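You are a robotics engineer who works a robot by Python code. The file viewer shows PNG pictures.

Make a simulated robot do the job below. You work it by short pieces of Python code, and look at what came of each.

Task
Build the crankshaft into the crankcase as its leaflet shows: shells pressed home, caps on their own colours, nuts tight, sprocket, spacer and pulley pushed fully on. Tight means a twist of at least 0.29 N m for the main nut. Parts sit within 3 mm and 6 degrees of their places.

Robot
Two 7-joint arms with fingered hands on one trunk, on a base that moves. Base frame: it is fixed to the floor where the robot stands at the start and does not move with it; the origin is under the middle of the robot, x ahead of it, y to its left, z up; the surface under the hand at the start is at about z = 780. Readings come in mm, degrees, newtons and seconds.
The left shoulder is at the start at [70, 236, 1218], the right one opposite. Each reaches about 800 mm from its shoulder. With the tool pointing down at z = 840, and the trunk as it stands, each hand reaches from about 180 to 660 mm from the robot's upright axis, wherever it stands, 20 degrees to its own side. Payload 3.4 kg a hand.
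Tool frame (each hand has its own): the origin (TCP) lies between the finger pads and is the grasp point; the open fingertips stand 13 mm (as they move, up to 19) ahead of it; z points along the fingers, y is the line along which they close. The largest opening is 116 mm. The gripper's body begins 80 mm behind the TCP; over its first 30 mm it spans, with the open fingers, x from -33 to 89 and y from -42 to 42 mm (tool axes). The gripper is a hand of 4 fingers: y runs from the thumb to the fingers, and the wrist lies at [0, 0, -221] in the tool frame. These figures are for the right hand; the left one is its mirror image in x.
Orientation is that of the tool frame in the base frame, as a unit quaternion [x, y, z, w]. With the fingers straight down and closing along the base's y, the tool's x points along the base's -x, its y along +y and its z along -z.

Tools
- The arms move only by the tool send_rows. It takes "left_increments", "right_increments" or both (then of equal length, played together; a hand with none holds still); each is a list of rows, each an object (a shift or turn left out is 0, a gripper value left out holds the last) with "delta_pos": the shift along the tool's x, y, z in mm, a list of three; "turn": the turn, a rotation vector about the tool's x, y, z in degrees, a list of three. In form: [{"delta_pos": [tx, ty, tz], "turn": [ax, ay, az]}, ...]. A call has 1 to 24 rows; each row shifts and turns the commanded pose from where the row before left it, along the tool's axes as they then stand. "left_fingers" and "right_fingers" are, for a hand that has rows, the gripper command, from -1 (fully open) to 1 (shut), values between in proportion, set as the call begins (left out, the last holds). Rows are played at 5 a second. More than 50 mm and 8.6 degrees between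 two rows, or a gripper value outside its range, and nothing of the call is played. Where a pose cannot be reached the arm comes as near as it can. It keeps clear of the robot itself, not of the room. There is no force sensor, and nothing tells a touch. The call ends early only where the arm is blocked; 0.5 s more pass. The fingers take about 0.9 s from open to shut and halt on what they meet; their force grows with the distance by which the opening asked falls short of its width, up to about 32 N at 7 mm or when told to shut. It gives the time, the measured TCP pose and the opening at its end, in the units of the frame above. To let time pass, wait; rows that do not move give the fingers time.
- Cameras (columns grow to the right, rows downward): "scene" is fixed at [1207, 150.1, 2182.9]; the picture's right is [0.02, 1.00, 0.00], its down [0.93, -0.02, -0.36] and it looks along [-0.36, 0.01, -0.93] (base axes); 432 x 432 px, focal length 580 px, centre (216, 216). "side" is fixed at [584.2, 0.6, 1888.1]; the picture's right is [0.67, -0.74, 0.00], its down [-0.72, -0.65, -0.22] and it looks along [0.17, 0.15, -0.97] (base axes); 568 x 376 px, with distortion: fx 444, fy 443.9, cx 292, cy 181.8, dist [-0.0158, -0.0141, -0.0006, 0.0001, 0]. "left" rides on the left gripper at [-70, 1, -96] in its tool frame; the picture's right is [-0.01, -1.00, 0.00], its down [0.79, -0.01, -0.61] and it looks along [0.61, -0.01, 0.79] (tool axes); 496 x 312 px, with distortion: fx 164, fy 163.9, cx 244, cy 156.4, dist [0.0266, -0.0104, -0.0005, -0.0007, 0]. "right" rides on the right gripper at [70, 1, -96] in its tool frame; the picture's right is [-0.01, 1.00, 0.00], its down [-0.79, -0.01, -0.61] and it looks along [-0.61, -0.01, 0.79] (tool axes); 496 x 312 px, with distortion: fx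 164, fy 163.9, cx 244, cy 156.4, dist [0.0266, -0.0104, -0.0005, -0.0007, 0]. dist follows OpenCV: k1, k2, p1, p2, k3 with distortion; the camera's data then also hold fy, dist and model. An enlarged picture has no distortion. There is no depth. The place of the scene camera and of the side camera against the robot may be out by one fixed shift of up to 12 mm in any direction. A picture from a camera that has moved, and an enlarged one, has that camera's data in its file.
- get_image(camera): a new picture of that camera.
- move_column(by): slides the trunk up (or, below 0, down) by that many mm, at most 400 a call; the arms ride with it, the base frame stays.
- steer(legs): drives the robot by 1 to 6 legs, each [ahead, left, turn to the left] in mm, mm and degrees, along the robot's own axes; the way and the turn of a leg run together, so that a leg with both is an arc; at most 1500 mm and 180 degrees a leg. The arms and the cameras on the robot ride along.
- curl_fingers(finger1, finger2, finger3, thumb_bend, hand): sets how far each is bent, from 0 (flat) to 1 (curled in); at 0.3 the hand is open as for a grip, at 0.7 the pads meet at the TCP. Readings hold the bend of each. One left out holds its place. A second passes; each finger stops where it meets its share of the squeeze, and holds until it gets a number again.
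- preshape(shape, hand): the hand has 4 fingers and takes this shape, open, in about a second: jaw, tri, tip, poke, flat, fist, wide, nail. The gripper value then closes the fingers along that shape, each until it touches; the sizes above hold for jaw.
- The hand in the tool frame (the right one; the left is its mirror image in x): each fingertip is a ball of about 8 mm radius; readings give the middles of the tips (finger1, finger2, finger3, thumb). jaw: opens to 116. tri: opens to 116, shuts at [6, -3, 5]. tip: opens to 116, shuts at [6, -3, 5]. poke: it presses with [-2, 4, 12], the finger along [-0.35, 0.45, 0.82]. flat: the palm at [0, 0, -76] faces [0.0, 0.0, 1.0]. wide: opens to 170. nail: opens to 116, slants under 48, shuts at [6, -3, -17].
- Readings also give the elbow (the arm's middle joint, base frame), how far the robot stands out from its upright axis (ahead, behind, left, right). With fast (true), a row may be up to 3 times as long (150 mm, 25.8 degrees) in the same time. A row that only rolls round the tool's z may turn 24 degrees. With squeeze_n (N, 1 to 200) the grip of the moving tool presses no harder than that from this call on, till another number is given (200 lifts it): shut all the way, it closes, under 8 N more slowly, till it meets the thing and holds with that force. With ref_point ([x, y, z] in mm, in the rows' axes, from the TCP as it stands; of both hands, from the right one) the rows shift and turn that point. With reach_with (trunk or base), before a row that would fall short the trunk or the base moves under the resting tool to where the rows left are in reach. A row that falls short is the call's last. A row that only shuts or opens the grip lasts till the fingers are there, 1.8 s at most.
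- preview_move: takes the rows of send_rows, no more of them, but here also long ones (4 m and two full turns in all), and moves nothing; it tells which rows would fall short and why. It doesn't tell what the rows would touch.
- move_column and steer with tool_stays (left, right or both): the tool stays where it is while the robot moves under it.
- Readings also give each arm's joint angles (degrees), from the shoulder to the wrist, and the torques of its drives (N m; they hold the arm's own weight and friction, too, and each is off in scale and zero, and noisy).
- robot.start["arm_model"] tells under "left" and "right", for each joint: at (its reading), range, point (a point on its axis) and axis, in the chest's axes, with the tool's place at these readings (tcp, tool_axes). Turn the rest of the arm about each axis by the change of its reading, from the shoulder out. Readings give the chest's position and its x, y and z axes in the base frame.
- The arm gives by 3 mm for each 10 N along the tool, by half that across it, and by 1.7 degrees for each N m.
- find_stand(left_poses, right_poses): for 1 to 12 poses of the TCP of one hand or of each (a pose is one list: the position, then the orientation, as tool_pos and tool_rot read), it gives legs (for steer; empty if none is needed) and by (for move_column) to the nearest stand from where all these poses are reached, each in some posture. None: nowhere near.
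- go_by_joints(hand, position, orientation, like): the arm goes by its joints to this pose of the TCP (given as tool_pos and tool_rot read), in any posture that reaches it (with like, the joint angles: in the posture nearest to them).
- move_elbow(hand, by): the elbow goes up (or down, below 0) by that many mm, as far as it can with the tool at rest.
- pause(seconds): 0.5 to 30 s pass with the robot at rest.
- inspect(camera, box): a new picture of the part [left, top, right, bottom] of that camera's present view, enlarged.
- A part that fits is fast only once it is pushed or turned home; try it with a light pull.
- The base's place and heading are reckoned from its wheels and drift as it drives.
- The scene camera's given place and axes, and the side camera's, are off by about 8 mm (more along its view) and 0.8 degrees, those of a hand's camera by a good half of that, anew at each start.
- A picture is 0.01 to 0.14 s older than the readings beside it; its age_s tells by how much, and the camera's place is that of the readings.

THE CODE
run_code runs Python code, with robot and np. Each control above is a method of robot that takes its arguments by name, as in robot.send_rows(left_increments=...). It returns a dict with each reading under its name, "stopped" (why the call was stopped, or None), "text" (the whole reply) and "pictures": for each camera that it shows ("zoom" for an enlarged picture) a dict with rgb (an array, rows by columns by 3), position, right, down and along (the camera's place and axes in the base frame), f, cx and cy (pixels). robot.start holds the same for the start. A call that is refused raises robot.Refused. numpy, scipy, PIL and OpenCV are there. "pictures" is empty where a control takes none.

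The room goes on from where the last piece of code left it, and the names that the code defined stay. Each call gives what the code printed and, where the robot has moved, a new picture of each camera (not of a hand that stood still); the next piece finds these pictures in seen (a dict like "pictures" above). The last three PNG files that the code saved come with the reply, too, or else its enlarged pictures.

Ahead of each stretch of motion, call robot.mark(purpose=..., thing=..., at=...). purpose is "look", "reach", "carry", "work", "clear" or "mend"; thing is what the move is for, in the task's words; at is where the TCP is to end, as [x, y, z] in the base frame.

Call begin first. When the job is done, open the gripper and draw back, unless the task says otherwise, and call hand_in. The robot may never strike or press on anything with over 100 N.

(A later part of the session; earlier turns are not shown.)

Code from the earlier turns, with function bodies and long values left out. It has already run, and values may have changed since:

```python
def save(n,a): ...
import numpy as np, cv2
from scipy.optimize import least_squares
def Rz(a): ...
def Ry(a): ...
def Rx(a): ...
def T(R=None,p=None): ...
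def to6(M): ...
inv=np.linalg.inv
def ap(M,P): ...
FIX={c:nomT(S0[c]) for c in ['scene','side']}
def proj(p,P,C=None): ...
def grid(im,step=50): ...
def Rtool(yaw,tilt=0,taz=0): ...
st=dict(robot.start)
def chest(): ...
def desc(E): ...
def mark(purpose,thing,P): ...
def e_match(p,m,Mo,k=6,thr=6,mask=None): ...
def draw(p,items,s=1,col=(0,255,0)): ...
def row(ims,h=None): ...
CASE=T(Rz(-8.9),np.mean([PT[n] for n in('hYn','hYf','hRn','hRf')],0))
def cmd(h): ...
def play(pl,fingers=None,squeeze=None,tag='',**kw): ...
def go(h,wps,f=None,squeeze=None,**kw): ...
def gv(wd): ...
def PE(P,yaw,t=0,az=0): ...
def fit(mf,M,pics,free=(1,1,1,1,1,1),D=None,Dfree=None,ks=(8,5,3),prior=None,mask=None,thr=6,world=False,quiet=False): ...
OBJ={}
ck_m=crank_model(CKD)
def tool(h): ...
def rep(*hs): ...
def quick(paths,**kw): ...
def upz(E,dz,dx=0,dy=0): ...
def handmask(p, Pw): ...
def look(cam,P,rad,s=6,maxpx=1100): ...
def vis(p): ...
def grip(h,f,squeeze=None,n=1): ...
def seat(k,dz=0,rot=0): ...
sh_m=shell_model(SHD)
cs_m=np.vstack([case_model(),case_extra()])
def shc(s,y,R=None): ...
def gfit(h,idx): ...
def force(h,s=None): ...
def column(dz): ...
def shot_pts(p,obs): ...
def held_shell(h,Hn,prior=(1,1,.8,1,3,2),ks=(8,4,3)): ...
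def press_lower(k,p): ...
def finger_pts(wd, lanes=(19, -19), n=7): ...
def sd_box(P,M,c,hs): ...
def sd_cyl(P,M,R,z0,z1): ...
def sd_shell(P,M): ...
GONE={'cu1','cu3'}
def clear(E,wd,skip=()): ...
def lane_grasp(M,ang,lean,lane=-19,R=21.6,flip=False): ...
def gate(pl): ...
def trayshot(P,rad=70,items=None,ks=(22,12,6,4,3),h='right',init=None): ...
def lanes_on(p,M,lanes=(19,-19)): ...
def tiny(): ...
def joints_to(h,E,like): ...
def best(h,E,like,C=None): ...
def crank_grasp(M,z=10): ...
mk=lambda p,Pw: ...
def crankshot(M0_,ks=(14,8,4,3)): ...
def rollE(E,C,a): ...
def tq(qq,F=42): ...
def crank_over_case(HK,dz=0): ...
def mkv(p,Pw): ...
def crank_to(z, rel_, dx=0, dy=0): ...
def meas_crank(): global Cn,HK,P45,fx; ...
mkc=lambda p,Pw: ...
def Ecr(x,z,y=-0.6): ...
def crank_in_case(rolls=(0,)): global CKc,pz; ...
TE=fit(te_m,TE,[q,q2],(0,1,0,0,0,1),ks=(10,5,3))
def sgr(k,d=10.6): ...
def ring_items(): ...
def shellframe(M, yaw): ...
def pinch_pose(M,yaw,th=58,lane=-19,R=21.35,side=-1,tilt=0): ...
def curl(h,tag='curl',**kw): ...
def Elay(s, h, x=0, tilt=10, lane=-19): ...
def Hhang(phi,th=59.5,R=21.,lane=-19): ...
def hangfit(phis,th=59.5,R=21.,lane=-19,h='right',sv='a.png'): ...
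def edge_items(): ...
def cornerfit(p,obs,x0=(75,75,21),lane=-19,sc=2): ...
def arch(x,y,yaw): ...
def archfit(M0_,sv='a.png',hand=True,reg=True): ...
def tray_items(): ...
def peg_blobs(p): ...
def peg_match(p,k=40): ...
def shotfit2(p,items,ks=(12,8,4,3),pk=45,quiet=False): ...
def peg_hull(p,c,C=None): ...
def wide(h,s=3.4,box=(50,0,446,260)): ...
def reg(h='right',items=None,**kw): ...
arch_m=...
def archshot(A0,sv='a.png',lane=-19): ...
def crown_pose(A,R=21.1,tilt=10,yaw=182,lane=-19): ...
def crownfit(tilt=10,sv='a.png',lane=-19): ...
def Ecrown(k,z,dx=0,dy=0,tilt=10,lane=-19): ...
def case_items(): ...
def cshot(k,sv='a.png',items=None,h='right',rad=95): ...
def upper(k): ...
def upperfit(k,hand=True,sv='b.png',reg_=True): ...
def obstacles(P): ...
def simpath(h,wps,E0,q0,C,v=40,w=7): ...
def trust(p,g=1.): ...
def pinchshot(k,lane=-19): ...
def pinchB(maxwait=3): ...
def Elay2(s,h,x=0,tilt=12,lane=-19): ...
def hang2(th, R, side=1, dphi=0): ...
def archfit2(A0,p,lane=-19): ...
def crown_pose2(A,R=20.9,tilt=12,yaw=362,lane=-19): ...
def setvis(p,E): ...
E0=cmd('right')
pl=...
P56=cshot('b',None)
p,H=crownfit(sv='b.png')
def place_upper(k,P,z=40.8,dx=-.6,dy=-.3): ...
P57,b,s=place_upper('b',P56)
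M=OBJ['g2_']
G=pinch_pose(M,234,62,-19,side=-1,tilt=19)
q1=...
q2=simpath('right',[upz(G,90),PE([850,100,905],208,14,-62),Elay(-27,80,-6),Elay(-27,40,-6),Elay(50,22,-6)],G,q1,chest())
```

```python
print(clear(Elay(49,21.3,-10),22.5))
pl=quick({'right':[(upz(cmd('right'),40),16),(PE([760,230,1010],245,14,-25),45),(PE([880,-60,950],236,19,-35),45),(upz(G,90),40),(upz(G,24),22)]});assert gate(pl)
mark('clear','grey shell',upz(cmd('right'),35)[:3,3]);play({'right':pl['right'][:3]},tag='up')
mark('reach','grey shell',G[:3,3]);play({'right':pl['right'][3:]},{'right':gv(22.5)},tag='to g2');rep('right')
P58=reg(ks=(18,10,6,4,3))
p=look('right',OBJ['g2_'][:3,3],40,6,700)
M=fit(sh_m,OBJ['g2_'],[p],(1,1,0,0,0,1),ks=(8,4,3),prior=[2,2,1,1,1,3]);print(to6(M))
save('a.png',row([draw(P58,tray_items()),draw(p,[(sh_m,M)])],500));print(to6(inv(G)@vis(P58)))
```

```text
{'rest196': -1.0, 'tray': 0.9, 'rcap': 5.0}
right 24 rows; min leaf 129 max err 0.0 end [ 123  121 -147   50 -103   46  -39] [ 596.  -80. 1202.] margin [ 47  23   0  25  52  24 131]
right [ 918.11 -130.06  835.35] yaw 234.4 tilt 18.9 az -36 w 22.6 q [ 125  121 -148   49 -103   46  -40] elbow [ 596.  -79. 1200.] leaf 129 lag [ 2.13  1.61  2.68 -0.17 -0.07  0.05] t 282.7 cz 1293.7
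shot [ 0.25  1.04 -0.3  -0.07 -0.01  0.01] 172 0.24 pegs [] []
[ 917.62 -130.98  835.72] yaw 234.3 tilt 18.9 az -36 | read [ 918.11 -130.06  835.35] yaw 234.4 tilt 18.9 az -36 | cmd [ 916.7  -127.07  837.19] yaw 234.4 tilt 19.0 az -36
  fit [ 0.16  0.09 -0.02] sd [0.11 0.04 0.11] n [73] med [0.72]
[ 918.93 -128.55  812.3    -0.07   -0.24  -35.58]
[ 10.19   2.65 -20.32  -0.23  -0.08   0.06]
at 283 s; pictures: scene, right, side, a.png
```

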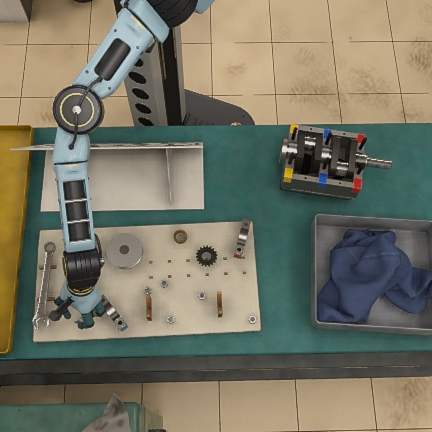

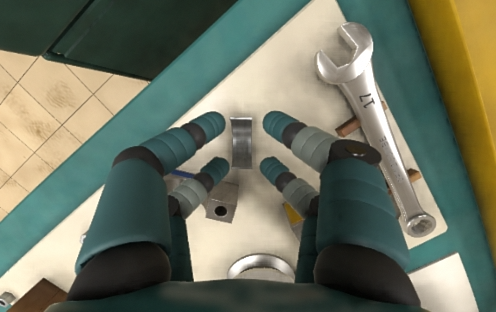

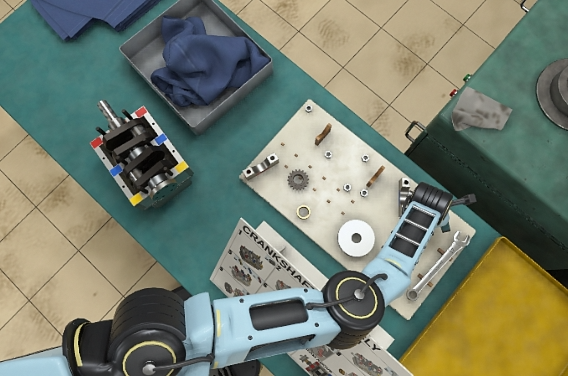

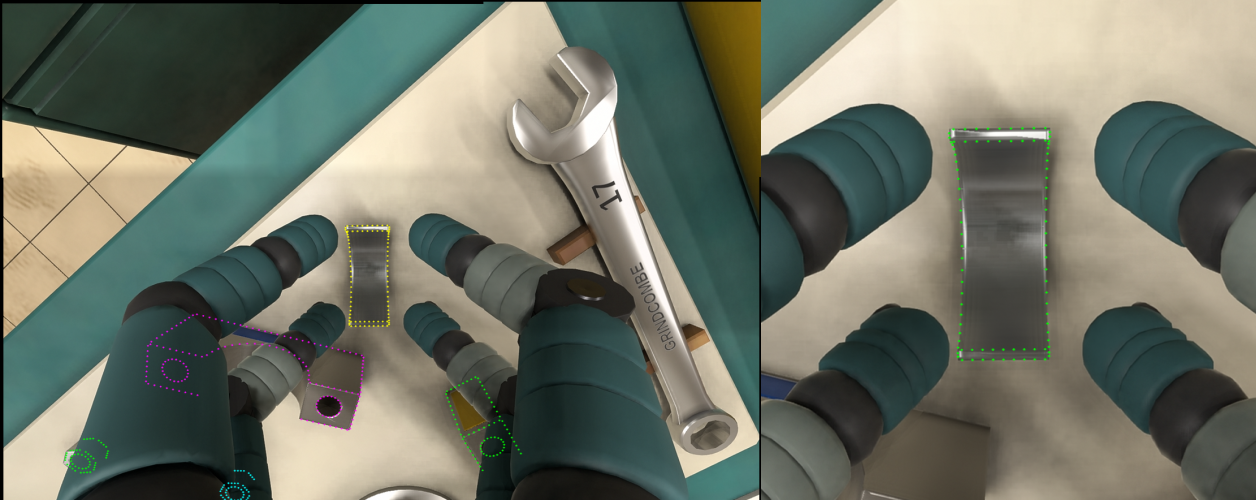

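```python
OBJ['g2_']=M;trust(P58,.72)
G=pinch_pose(M,234,62,-19,side=-1,tilt=19,R=21.1)
go('right',[(upz(G,15),4),(G,6)],sm=.7,squeeze=2.5)
P59,M=pinchshot('g2_')
t=ap(inv(M)@vis(P59),[-19,0,5]);rad=np.hypot(t[0],t[2])
if 20.65<rad<21.45 and abs(t[1])<1.5:
    pinchB(2);E0=cmd('right');mark('carry','grey shell',Elay(-27,46)[:3,3])
    go('right',[(upz(E0,34),9),(upz(E0,52),14)],sm=1.5);print(st['right_fingertips'])
    p=look('right',ap(tool('right'),[-12,0,20]),36,6,700);save('b.png',p['rgb'])
```

```text
shot [ 0.76  1.05  0.3  -0.13  0.08 -0.13] 164 0.32 pegs [] []
[ 915.15 -127.36  814.85] yaw 234.4 tilt 19.0 az -37 | read [ 915.1  -126.03  814.89] yaw 234.3 tilt 18.9 az -36 | cmd [ 917.06 -127.22  813.31] yaw 234.4 tilt 19.0 az -36
[[-20.02  -1.29  -8.27  21.66]]
[[19.3, 20.0, 4.9], [-18.7, 20.2, 5.5], [-19.2, -19.7, 4.6], [18.6, -20.0, 5.0]] [ 1.09 -1.54  4.37 -0.39  0.02  0.05]
at 284 s; pictures: scene, right, side, a.png
```

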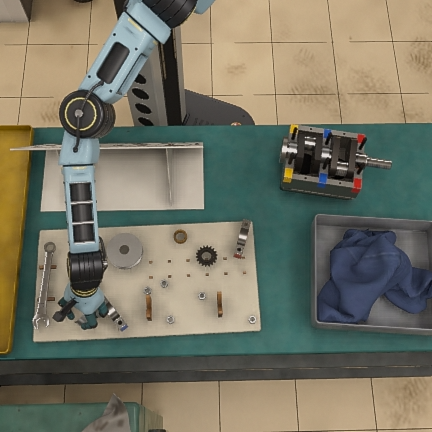

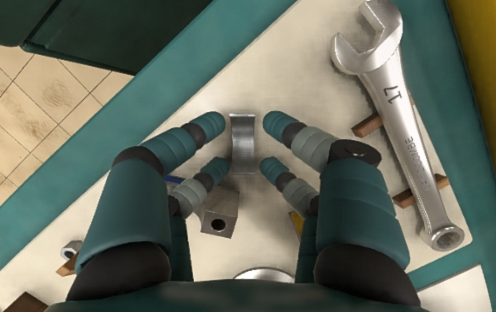

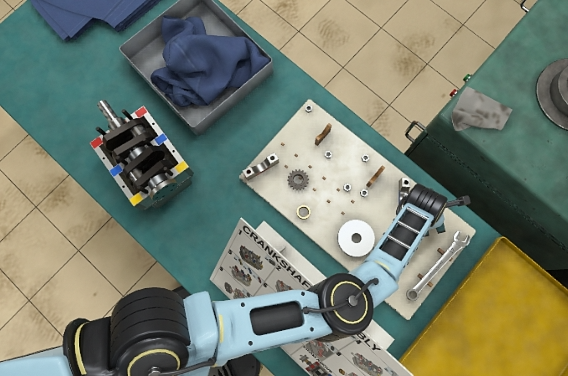

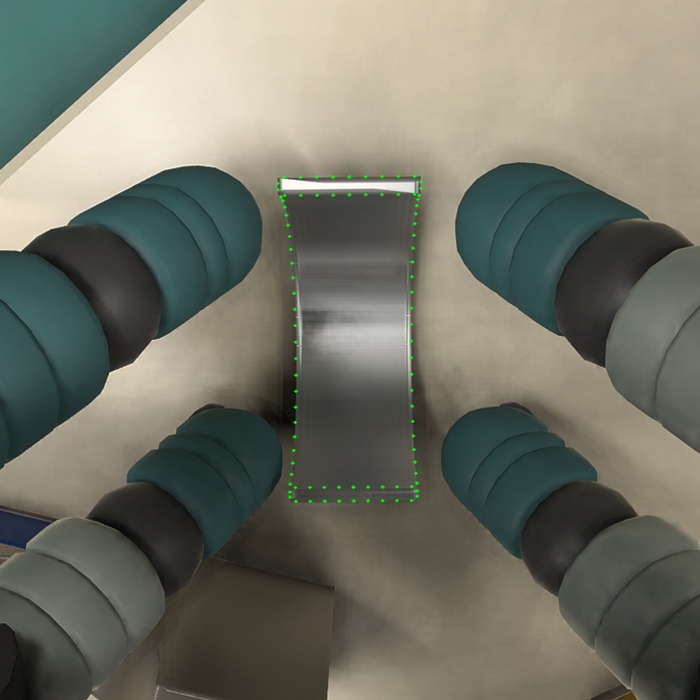

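```python
go('right',[(T(None,M[:3,:3]@np.array([1.0,0.4,-0.8]))@cmd('right'),3)],sm=0,squeeze=2.5)
P59,M=pinchshot('g2_')
t=ap(inv(M)@vis(P59),[-19,0,5]);rad=np.hypot(t[0],t[2])
if 20.55<rad<21.5 and abs(t[1])<2:
    pinchB(2);E0=cmd('right');mark('carry','grey shell',Elay(-27,46)[:3,3])
    go('right',[(upz(E0,34),9),(upz(E0,52),14)],sm=1.5);print(st['right_fingertips'])
    p=look('right',ap(tool('right'),[-12,0,20]),36,6,700);save('a.png',p['rgb'])
```

```text
shot [ 0.88  1.74 -0.25 -0.14  0.04 -0.19] 158 0.28 pegs [] []
[ 916.29 -127.8   814.01] yaw 234.5 tilt 19.1 az -36 | read [ 916.69 -125.95  813.48] yaw 234.3 tilt 19.0 az -36 | cmd [ 918.11 -127.48  812.51] yaw 234.4 tilt 19.0 az -36
[[-18.87  -1.02  -9.14  20.97]]
[[19.3, 20.0, 4.9], [-18.7, 20.2, 5.5], [-19.2, -19.7, 4.6], [18.6, -20.0, 5.0]] [ 0.05  0.13 -1.94 -0.05  0.15  0.03]
pinch 36.6 285.9
pinch 33.8 286.5
[[19.3, 20.0, 4.9], [-18.0, 16.4, 5.2], [-18.9, -16.9, 4.4], [18.6, -20.0, 5.0]]
at 290 s; pictures: scene, right, side, a.png
```

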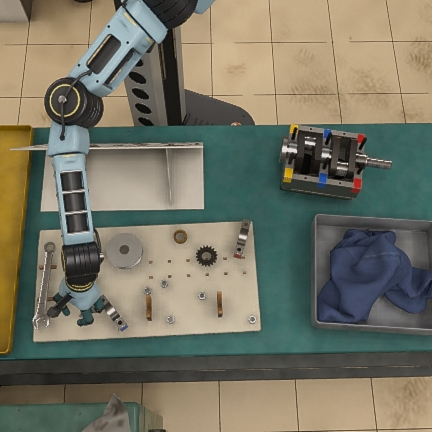

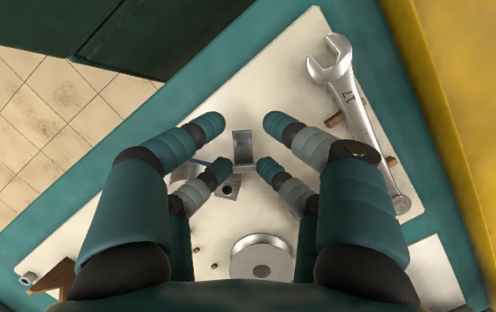

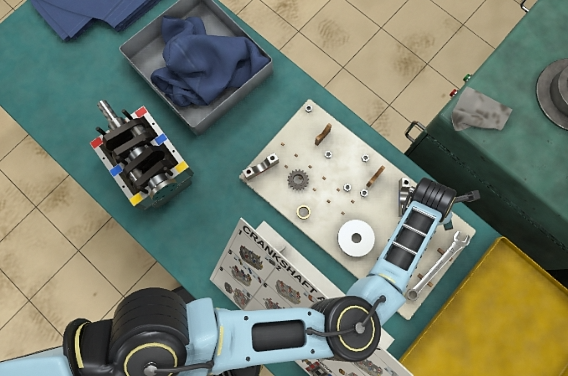

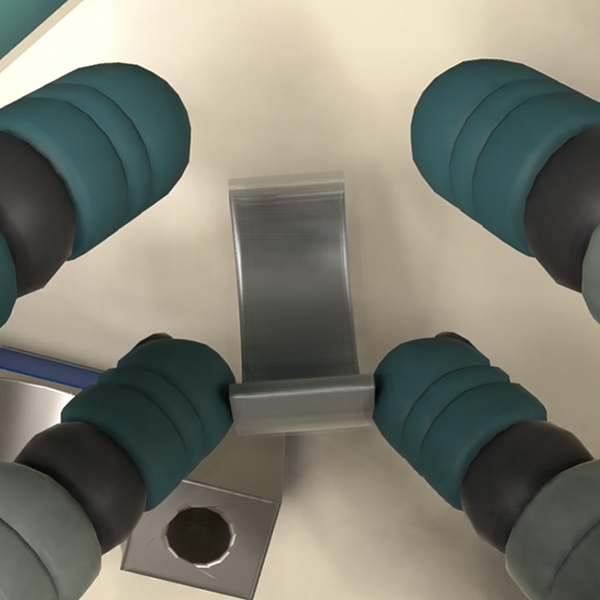

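```python
GONE.add('g2')
E0=cmd('right');x_=-10
pl=quick({'right':[(upz(E0,42,-5,5),16),(PE([845,100,905],208,14,-62),30),(Elay(-15,100,x_),30),(Elay(-28,80,x_),20),(Elay(-28,47,x_),13)]},sm=2.5,w=6.5);assert gate(pl)
play(pl,tag='to edge');rep('right');print(st['right_fingertips'])
P60=reg(ks=(18,10,6,4,3))
p=look('right',ap(tool('right'),[-12,0,20]),24,6,900)
save('a.png',grid(cv2.resize(p['rgb'],None,fx=2,fy=2,interpolation=cv2.INTER_CUBIC),50));print('ball',ap(inv(TE)@vis(P60),[-19,0,5]))
```

```text
right 23 rows; min leaf 117 max err 0.0 end [  83   56 -139   54  -62   54   56] [ 666.  166. 1251.] margin [ 31  16   1  52  37  30 112]
right [823.86 300.19 837.42] yaw 181.5 tilt 10.1 az -90 w 24.4 q [  77   61 -122   56  -74   59   59] elbow [ 670.  150. 1242.] leaf 186 lag [-1.2   0.76 -2.44 -0.24  0.12  0.25] t 294.6 cz 1291.9
[[19.3, 20.0, 4.9], [-18.0, 16.4, 5.2], [-18.9, -16.1, 5.4], [18.6, -20.0, 5.0]]
shot [-0.61 -0.64  0.34  0.05  0.16  0.02] 183 0.5 pegs ['h4', 'h5', 'g5'] [-0.6  4.2 -0.7  0.   0.8 -0.8]
[824.48 300.75 836.97] yaw 181.5 tilt 10.3 az -89 | read [823.86 300.19 837.42] yaw 181.5 tilt 10.1 az -90 | cmd [824.67 298.61 835.22] yaw 181.8 tilt 10.0 az -88
ball [-10.05  30.11  38.66]
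at 295 s; pictures: scene, right, side, a.png
```

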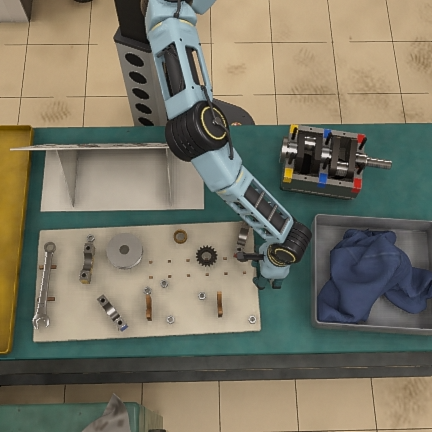

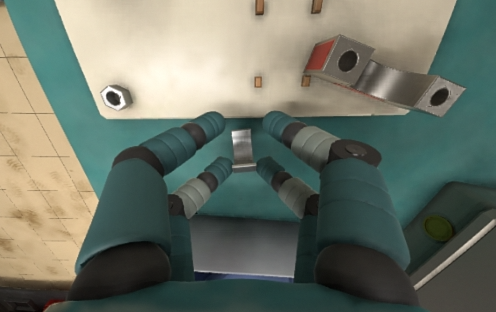

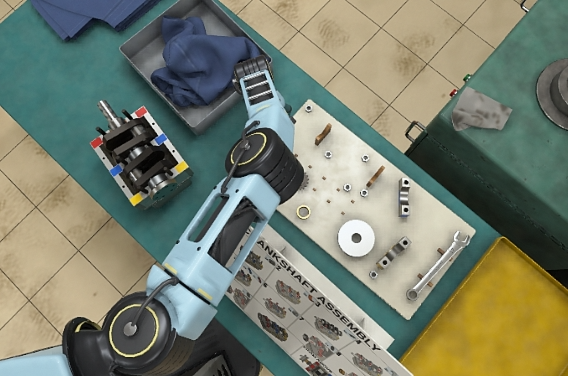

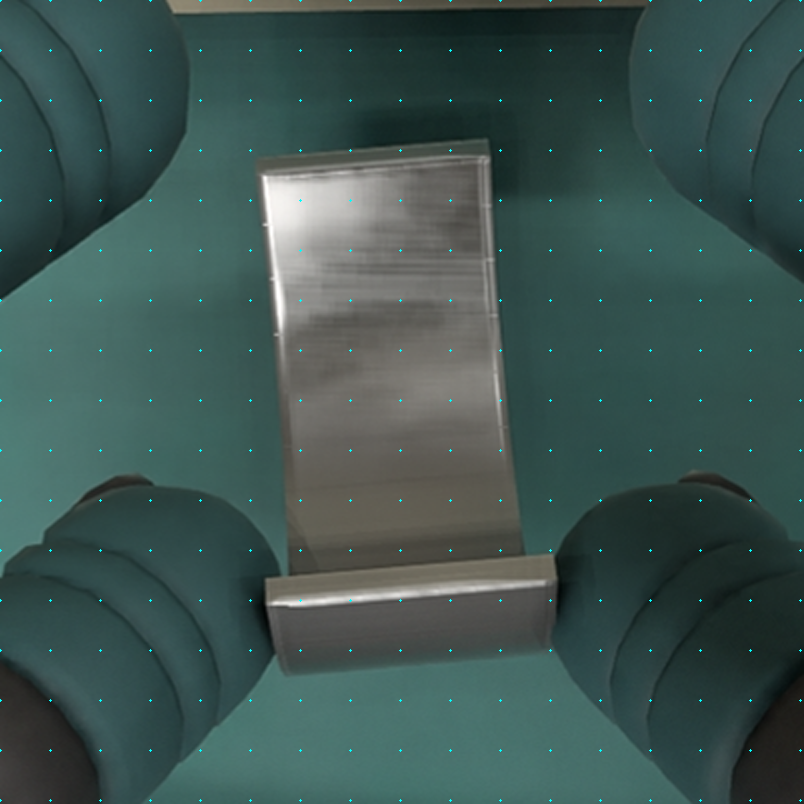

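```python
def cornerfit(p,obs,x0=(65,80,21),lane=-19,sc=2):
    E=vis(p);Pm=np.array([shc(s,y,R) for s in(-1,1) for R in(20.25,22.45) for y in(-1,1)]);o=np.array(obs,float)/sc
    def mk_(x): return E@T(None,[lane,x[3],5])@T(Rz(x[4])@Rx(x[5]))@T(None,[-lane,0,-5])@Hhang(x[1],x[0],x[2],lane)
    s=least_squares(lambda x:np.r_[(proj(p,ap(mk_(x),Pm))-o).ravel()/.7,(x[2]-21.3)/1.5],np.r_[x0,0,0,0]);print(s.x,np.abs(s.fun).max().round(1));return mk_(s.x)
M=cornerfit(p,[(555,555),(265,578),(556,580),(265,605),(490,156),(259,176),(489,139),(258,159)])
b=ap(inv(TE)@vis(p),[-19,0,5]);B=ap(inv(TE)@M,shc(1,0,22.45));print(B-b,np.linalg.norm(B-b),ap(inv(TE)@M,[0,0,0])-b)
L_=np.linalg.norm((B-b)[1:]);d0=-(B-b)[1]
trust(P60,.8)
hh=lambda d:4.2+np.sqrt(L_**2-d*d)
path=[(-d0-8,hh(d0)+.3),(-d0,hh(d0)),(-d0/2,hh(d0/2)),(0,hh(0)),(14,hh(0)),(29,hh(0)),(37,39),(44,30),(48,21.5)];print(np.round(path,1))
mark('work','grey shell',Elay(48,21.5,x_)[:3,3])
pl=quick({'right':[(Elay(s_,h_,x_-.5),7) for s_,h_ in path]},sm=.8);assert gate(pl) and 38<L_<45
play(pl,tag='lay over');rep('right');print(st['right_fingertips'],force('right'))
p=look('right',ap(tool('right'),[[-25,0,10]]),45,6,700);save('a.png',p['rgb'])
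```

```text
[68.09 80.3  20.37 -0.29 -2.93  3.54] 1.7
[  3.22 -20.21 -36.54] 41.87913402231677 [  1.8  -13.54 -15.15]
[[-28.2  41. ]
 [-20.2  40.7]
 [-10.1  44.7]
 [  0.   46. ]
 [ 14.   46. ]
 [ 29.   46. ]
 [ 37.   39. ]
 [ 44.   30. ]
 [ 48.   21.5]]
right 15 rows; min leaf 171 max err 0.0 end [  73   70 -125   62  -75   51   57] [ 675.  104. 1241.] margin [ 92  76  22  52  86  56 113]
right [826.08 223.   809.29] yaw 182.1 tilt 9.6 az -89 w 24.4 q [  72   70 -123   63  -76   51   56] elbow [ 673.  101. 1239.] leaf 170 lag [-0.45  0.45  0.36 -0.11 -0.41 -0.3 ] t 298.4 cz 1291.9
[[19.3, 20.0, 4.9], [-18.0, 16.4, 5.2], [-18.6, -17.0, 4.8], [18.6, -20.0, 5.0]] [-0.35  0.25  1.14  0.1   0.2   0.06]
at 298 s; pictures: scene, right, side, a.png
```

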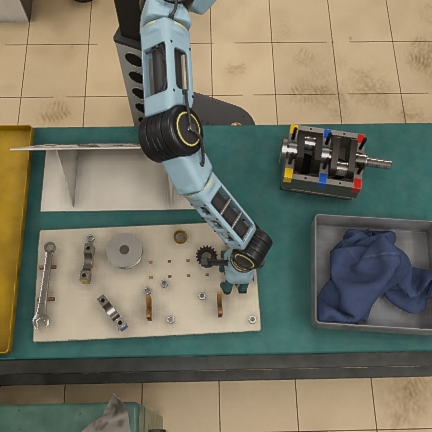

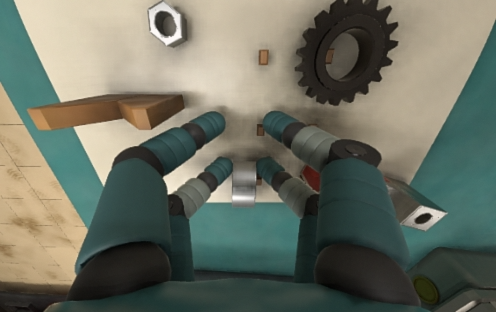

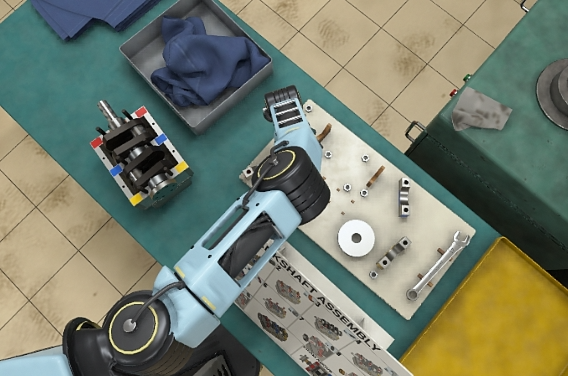

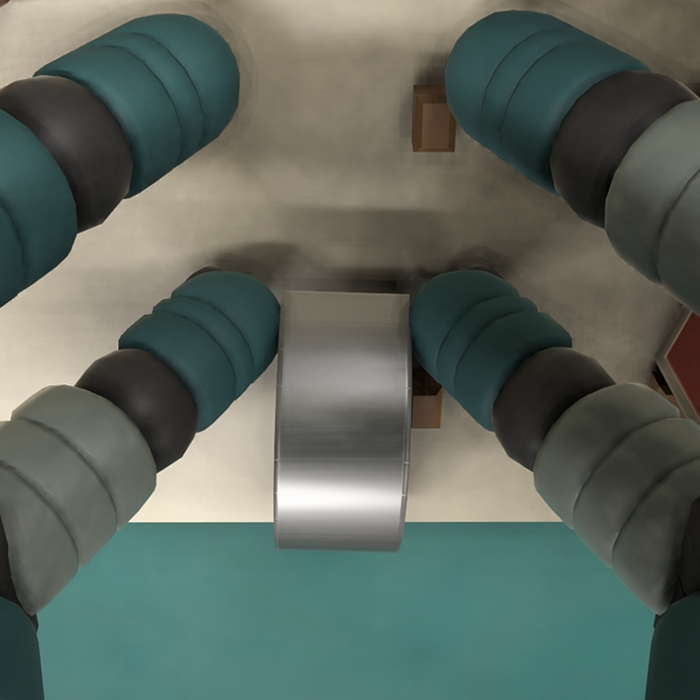

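```python
grip('right',gv(24.5),30,n=1)
P61=reg();b=ap(vis(P61),[-19,0,5]);p=look('right',b+[0,17,0],36,6,700)
res=[]
for dy in(12,15,18,21):
    A=archfit2(arch(b[0]+1,b[1]+dy,90),p);res.append((len(e_match(p,arch_m,A,1.2,6,handmask)[0]),A))
A1=max(res,key=lambda x:x[0])[1];print([r[0] for r in res],to6(A1)[:3]);save('a.png',draw(p,[(arch_m,A1)]))
```

```text
shot [-0.64 -1.06  0.88 -0.08 -0.   -0.02] 76 0.53 pegs ['h3', 'h4', 'h5'] [ 0.4 -2.8 -0.9 -2.2 -4.9 -0.6]
[826.98 223.42 808.11] yaw 182.1 tilt 9.6 az -89 | read [825.94 222.9  809.09] yaw 182.1 tilt 9.6 az -89 | cmd [826.55 222.63 809.72] yaw 181.8 tilt 10.0 az -88
[24, 23, 22] ball [-10.8   -0.13 -10.95] free z [-14.75  -0.26 -13.67]
[33, 33, 33] ball [-17.15  -0.4  -10.95] free z [-17.51  -0.39 -11.65]
[33, 33, 23] ball [-17.15  -0.4  -10.95] free z [-17.5   -0.39 -11.63]
[23, 23, 23] ball [-18.04  -0.36 -10.95] free z [-17.55  -0.37 -11.7 ]
[26, 41, 40, 23] [827.02 258.45 789.07]
at 299 s; pictures: scene, side, a.png
```

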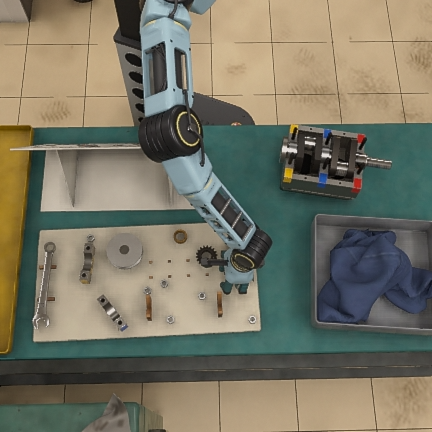

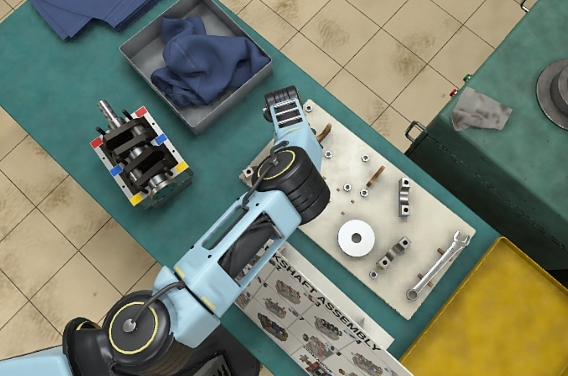

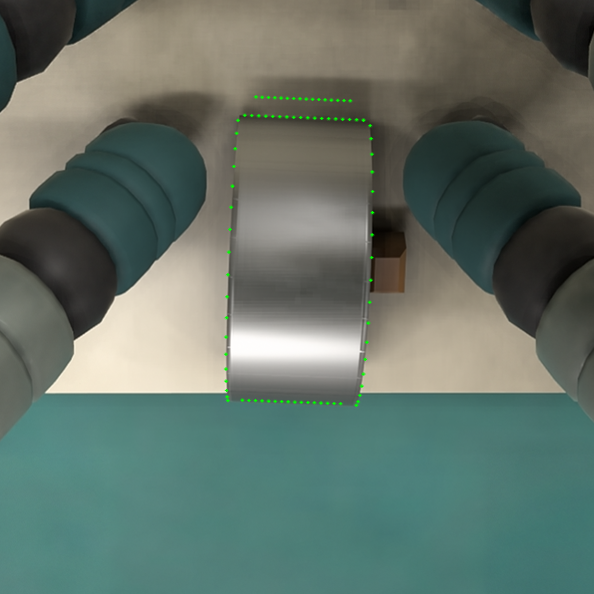

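```python
trust(P61,.8);G=crown_pose2(A1,R=20.6,tilt=10,yaw=182);print(desc(G))
mark('reach','grey shell',G[:3,3])
go('right',[(upz(cmd('right'),5,0,4),4),(G,7)],sm=.7,squeeze=2.5)
P62=reg();p=look('right',ap(A1,[0,0,-10]),36,6,700);A1=archfit2(A1,p)
```

```text
[826.68 240.61 817.89] yaw 178.9 tilt 10.0 az -91
shot [-0.38 -1.09 -0.27 -0.01 -0.01 -0.03] 64 0.4 pegs ['h3', 'h4', 'h5'] [ 0.5 -0.9 -1.3 -2.8 -1.8  0.9]
[827.81 241.1  817.86] yaw 179.1 tilt 10.1 az -90 | read [826.71 240.7  817.66] yaw 179.0 tilt 10.1 az -90 | cmd [826.68 240.61 817.89] yaw 178.9 tilt 10.0 az -91
[26, 26, 20] ball [  0.28   1.05 -20.54] free z [  0.13   1.05 -21.  ]
at 300 s; pictures: scene, right, side, a.png
```

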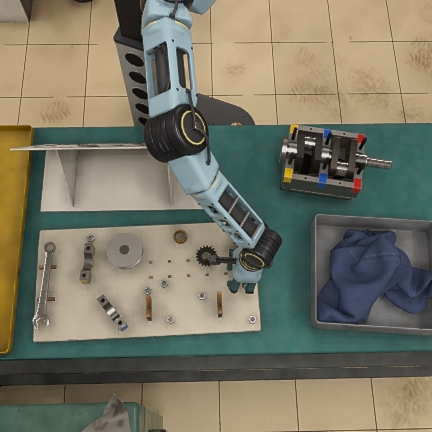

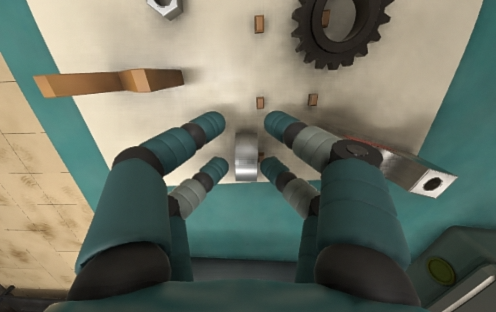

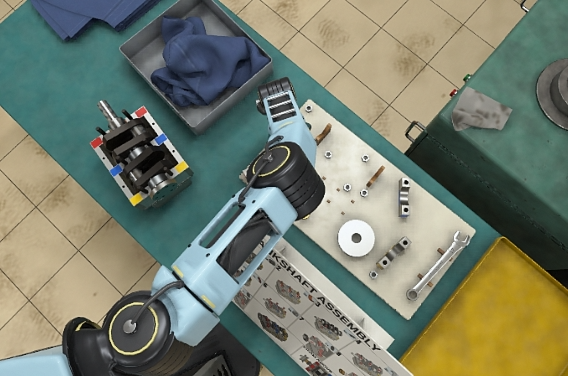

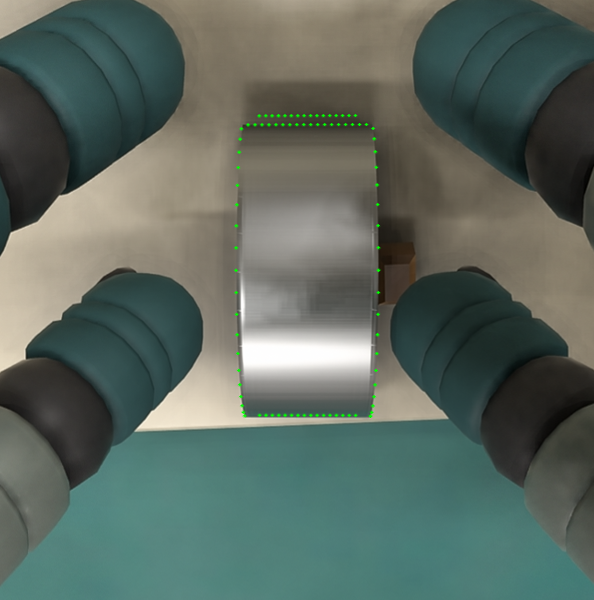

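```python
pinchB(3);E=cmd('right');mark('carry','grey shell',Ecrown('r',41)[:3,3])
go('right',[(upz(E,28),7)],sm=1);print(st['right_fingertips']);p,H=crownfit(sv='b.png')
tp=np.array(st['right_fingertips']);hb=ap(inv(H),[-19,0,5])
if 30<tp[1,1]-tp[2,1]<34.5 and -hb[2]<22.6:
    E0=cmd('right');G=Ecrown('r',57)
    pl=quick({'right':[(upz(E0,50,-10,5),16),(PE([730,370,985],218,10,308),30),(Ecrown('r',100,25,-10),30),(Ecrown('r',88),16),(G,12)]},sm=2.5,w=6.5);assert gate(pl)
    play(pl,tag='carry g2');rep('right');print(st['right_fingertips'])
    P63=cshot('r',None);print('ball',ap(inv(seat('r'))@vis(P63),[-19,0,5]))
    p,H=crownfit(sv='b.png');print('shell',to6(inv(seat('r')@T(Rx(180)))@vis(P63)@H))
```

```text
pinch 37.0 301.2
pinch 33.8 302.3
pinch 33.0 302.8
[[18.3, 21.1, 4.4], [-18.9, 17.0, 5.3], [-18.6, -16.0, 4.8], [18.6, -20.0, 5.0]]
[31, 31, 34, 49, 50] shell vs level hang [ 1.55 -0.27 -0.03  0.51  1.74  0.48] ball [ -0.9    0.09 -21.2 ]
right 23 rows; min leaf 189 max err 0.0 end [  91   34 -111   77  -93   75   33] [ 616.  271. 1285.] margin [ 72  57  25  51  69  35 106]
right [580.05 542.98 964.79] yaw 259.5 tilt 10.5 az -10 w 25.6 q [  90   35 -110   79  -95   76   34] elbow [ 614.  270. 1284.] leaf 251 lag [-1.36 -0.71  0.29 -0.    0.49  0.28] t 310.1 cz 1290.7
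[[18.3, 21.1, 4.4], [-18.9, 17.0, 5.3], [-18.6, -16.0, 4.8], [18.6, -20.0, 5.0]]
shot [-1.21 -0.33  0.46  0.    0.22 -0.1 ] 223 0.26 pegs [] []
[579.02 543.51 964.12] yaw 259.6 tilt 10.7 az -10 | read [580.05 542.98 964.79] yaw 259.5 tilt 10.5 az -10 | cmd [581.19 542.05 965.31] yaw 259.8 tilt 10.0 az -10
ball [-2.3   1.1  55.59]
[48, 22, 30, 49, 22] shell vs level hang [ 4.7  -0.67 -3.65 -0.2  12.44 -0.4 ] ball [ -0.82   0.71 -18.14]
shell [  3.48  -1.44 -38.78  -0.23  12.44  -0.13]
at 310 s; pictures: scene, right, side, b.png
```

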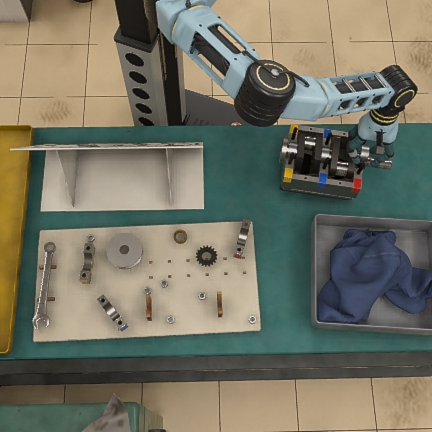

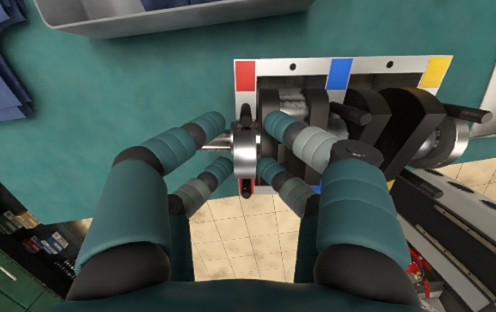

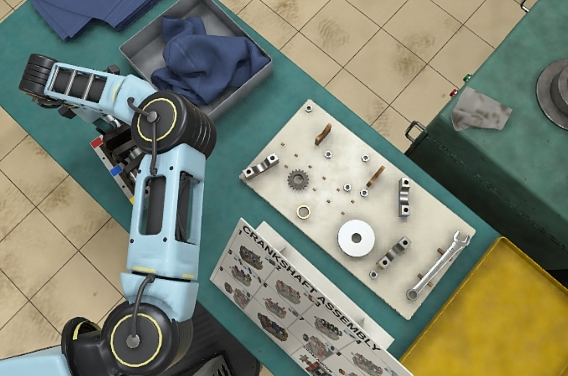

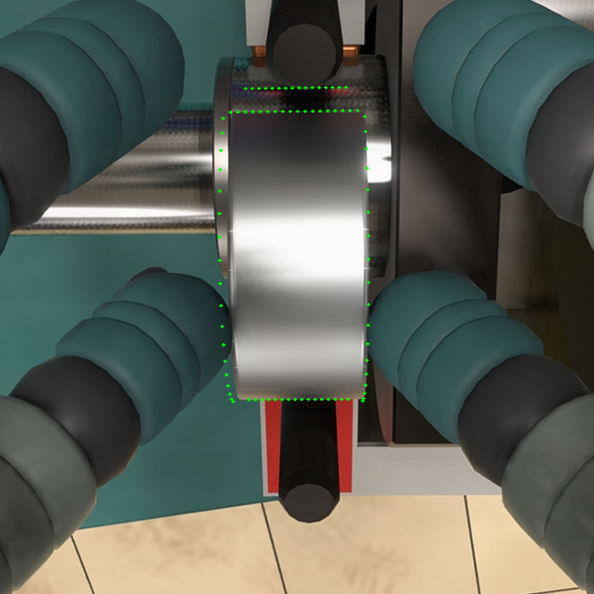

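```python
P64,b,s=place_upper('r',P63,z=40.6,dx=-.6,dy=-.2)
if abs(b[1])<1.2 and abs(b[0])<2:
    curl('right',finger2=.61,finger3=.61);print(st['right_fingertips']);upperfit('r',sv='a.png')
```

```text
shot [-0.29 -0.49  0.1   0.05  0.01  0.01] 222 0.19 pegs [] []
[581.68 541.36 949.46] yaw 259.6 tilt 10.1 az -11 | read [581.86 540.83 949.61] yaw 259.6 tilt 10.1 az -11 | cmd [580.57 541.96 948.91] yaw 259.8 tilt 10.0 az -10
ball [ 0.61 -0.56 41.12] [-1.25 -0.63  0.88 -0.09  0.39  0.04]
[29, 41, 27, 41, 26] shell vs level hang [ 2.42 -0.49  0.25 -0.29  5.19  0.02] ball [ -0.47   0.6  -21.58]
shell [  3.3    0.57 -19.82  -0.3    5.19   0.17]
[[18.3, 21.1, 4.4], [-19.0, 18.5, 5.0], [-19.0, -18.3, 4.9], [18.6, -20.0, 5.0]]
shot [-0.33 -0.26 -0.48  0.02 -0.01  0.03] 234 0.21 pegs [] []
[581.47 541.59 948.93] yaw 259.6 tilt 10.1 az -11 | read [581.82 541.26 948.5 ] yaw 259.7 tilt 10.1 az -11 | cmd [580.57 541.96 948.91] yaw 259.8 tilt 10.0 az -10
[21, 26, 25] shell [-0.   -1.12 -1.02 -0.   -0.   -0.9 ]
at 312 s; pictures: scene, right, side, b.png, a.png
```

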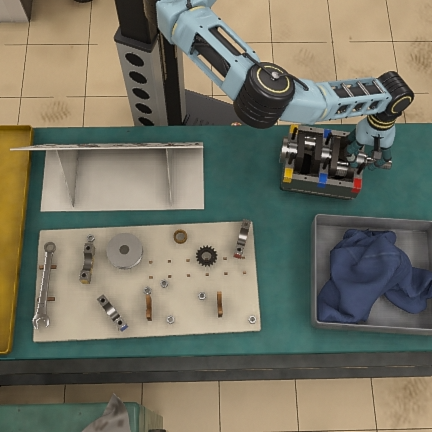

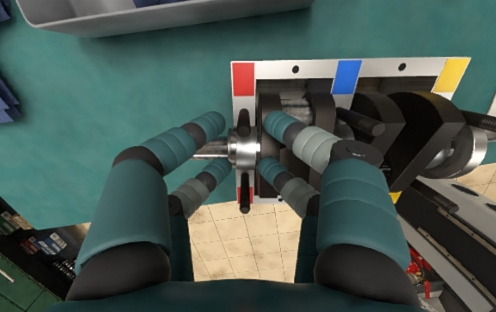

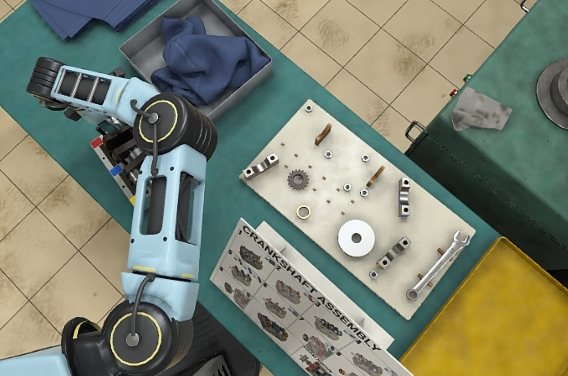

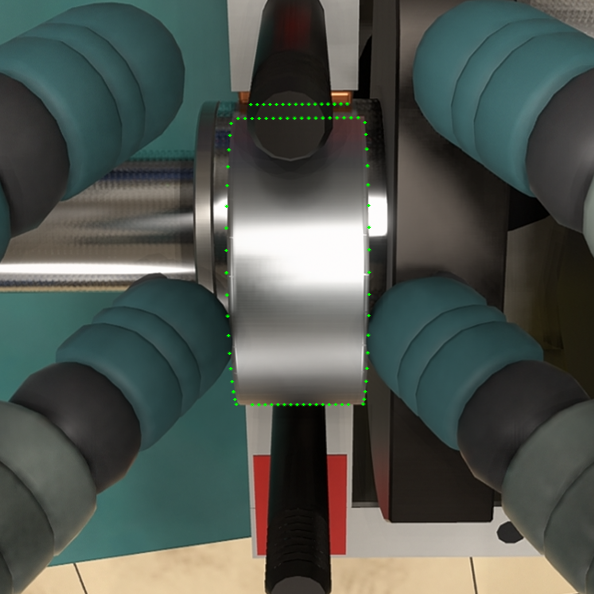

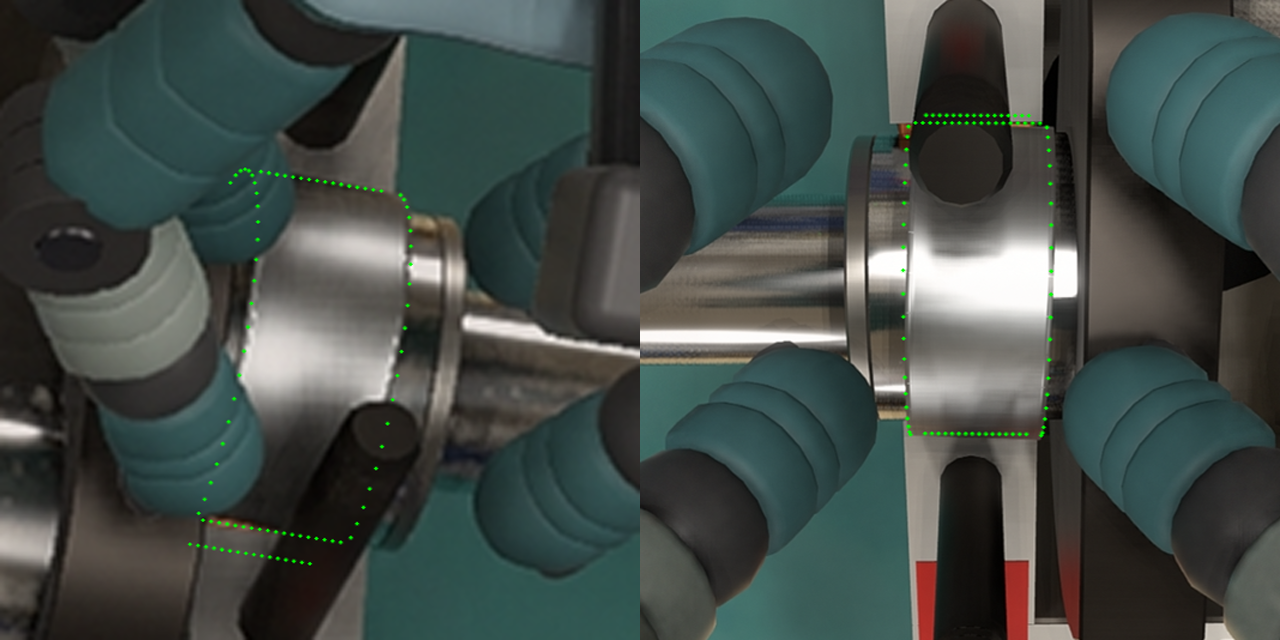

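```python
trust(P64,.5)
def Epress(y,z,dx=0,roll=0,tilt=10): return CASE@T(Rtool(270),[dx,y,z])@T(Rx(roll))@T(Ry(tilt))@T(None,[19,0,-5])
mark('reach','grey shells',Epress(42.1,33)[:3,3])
go('right',[(Epress(84,60),10),(Epress(42.6,60),16)],sm=1.2,squeeze=30)
curl('right',finger2=.485,finger3=.485,finger1=.15,thumb_bend=.15);print(st['right_fingertips'])
def cshot2(y,sv=None,items=None):
    p=look('right',ap(CASE,[[-70,y-100,0],[70,y-100,0],[-70,y+100,0],[70,y+100,0]]),12,5,1400)
    it=items or [(cs_m,CASE),(ck_m,CASE@T(None,[0,-.7,-.6]))]
    shotfit2(p,it,pk=0);print('tips',ap(inv(CASE)@vis(p),np.array(st['right_fingertips'])).round(1).tolist(),'lag',to6(inv(cmd('right'))@vis(p)))
    if sv: im=draw(p,it);save(sv,cv2.resize(im,None,fx=.7,fy=.7))
    return p
P65=cshot2(42,'a.png')
```

```text
[[19.6, 68.9, 2.1], [-18.6, 39.4, 5.0], [-19.4, -38.9, 4.9], [19.1, -80.8, -2.4]]
shot [-0.77 -0.6   0.11 -0.    0.01  0.05] 378 0.23 pegs [] []
tips [[38.1, -27.8, 70.8], [0.8, 1.5, 61.6], [-0.4, 79.8, 61.4], [36.1, 121.9, 75.0]] lag [ 0.48  1.64 -1.25 -0.   -0.43 -0.28]
at 315 s; pictures: scene, right, side, a.png
```

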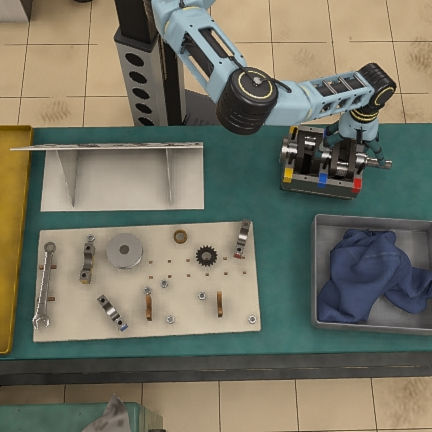

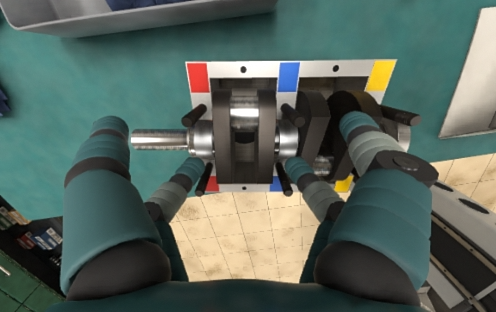

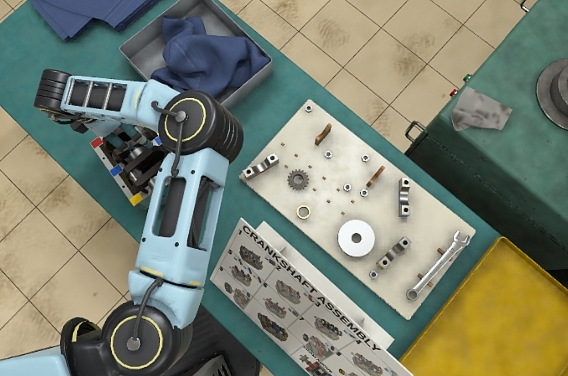

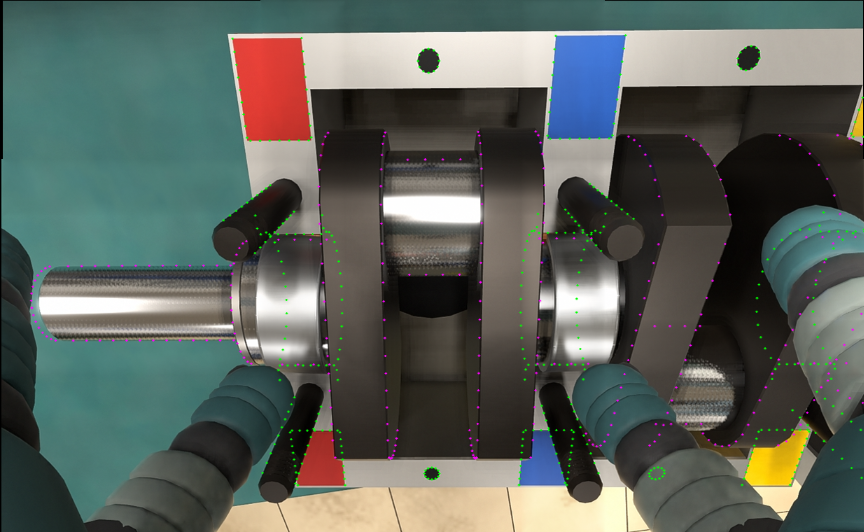

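```python
trust(P65,.8)
mark('work','grey shells',Epress(40.8,32,tilt=20)[:3,3])
go('right',[(Epress(40.8,42,tilt=20),8,4),(Epress(40.8,33,tilt=20),5),(Epress(40.8,20,tilt=20),4)],sm=.8);print(force('right'),st['right_fingertips'])
P66=cshot2(42)
def upfit2(k,P=None):
    ps=[look('scene',ap(seat(k),[0,0,12]),36),look('right',ap(seat(k),[0,0,12]),36,6,700)];U0=upper(k)
    def mk_(p,Pw): return (ap(inv(U0),Pw)[:,2]<-3)&handmask(p,Pw)
    res=[]
    for dy in(-2,0,2):
        M=fit(arch_m,U0@T(None,[0,dy,0]),ps,(0,1,0,0,0,1),ks=(6,4,3),prior=[1,2,1,1,3,1],mask=mk_,quiet=True);res.append((sum(len(e_match(q,arch_m,M,1.,6,mk_)[0]) for q in ps),M))
    n,M=max(res,key=lambda x:x[0]);print(k,[r[0] for r in res],'shell',to6(inv(seat(k))@M@T(Rx(180))));return [draw(q,[(arch_m,M)],3 if q['cam'] in FIX else 1) for q in ps]
save('a.png',row(upfit2('r')+upfit2('b'),450))
```

```text
[-11.29  -0.79  25.23   0.04   0.23   0.07] [[19.1, 79.9, -1.8], [-19.1, 41.1, 4.1], [-19.0, -38.4, 3.3], [19.1, -80.8, -2.4]]
shot [ 1.01 -1.03 -0.02 -0.06 -0.08  0.31] 346 0.24 pegs [] []
tips [[32.4, -36.9, 49.1], [-1.3, 2.2, 30.8], [-1.0, 81.6, 31.9], [33.3, 123.8, 50.3]] lag [ 2.89 -2.3  -9.65  0.08 -0.3   0.43]
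r [18, 35, 19] shell [-0.   -0.63 -0.5  -0.    0.   -0.53]
b [18, 10, 22] shell [ 0.   -2.61 -0.5  -0.   -0.    0.96]
at 318 s; pictures: scene, right, side, a.png
```

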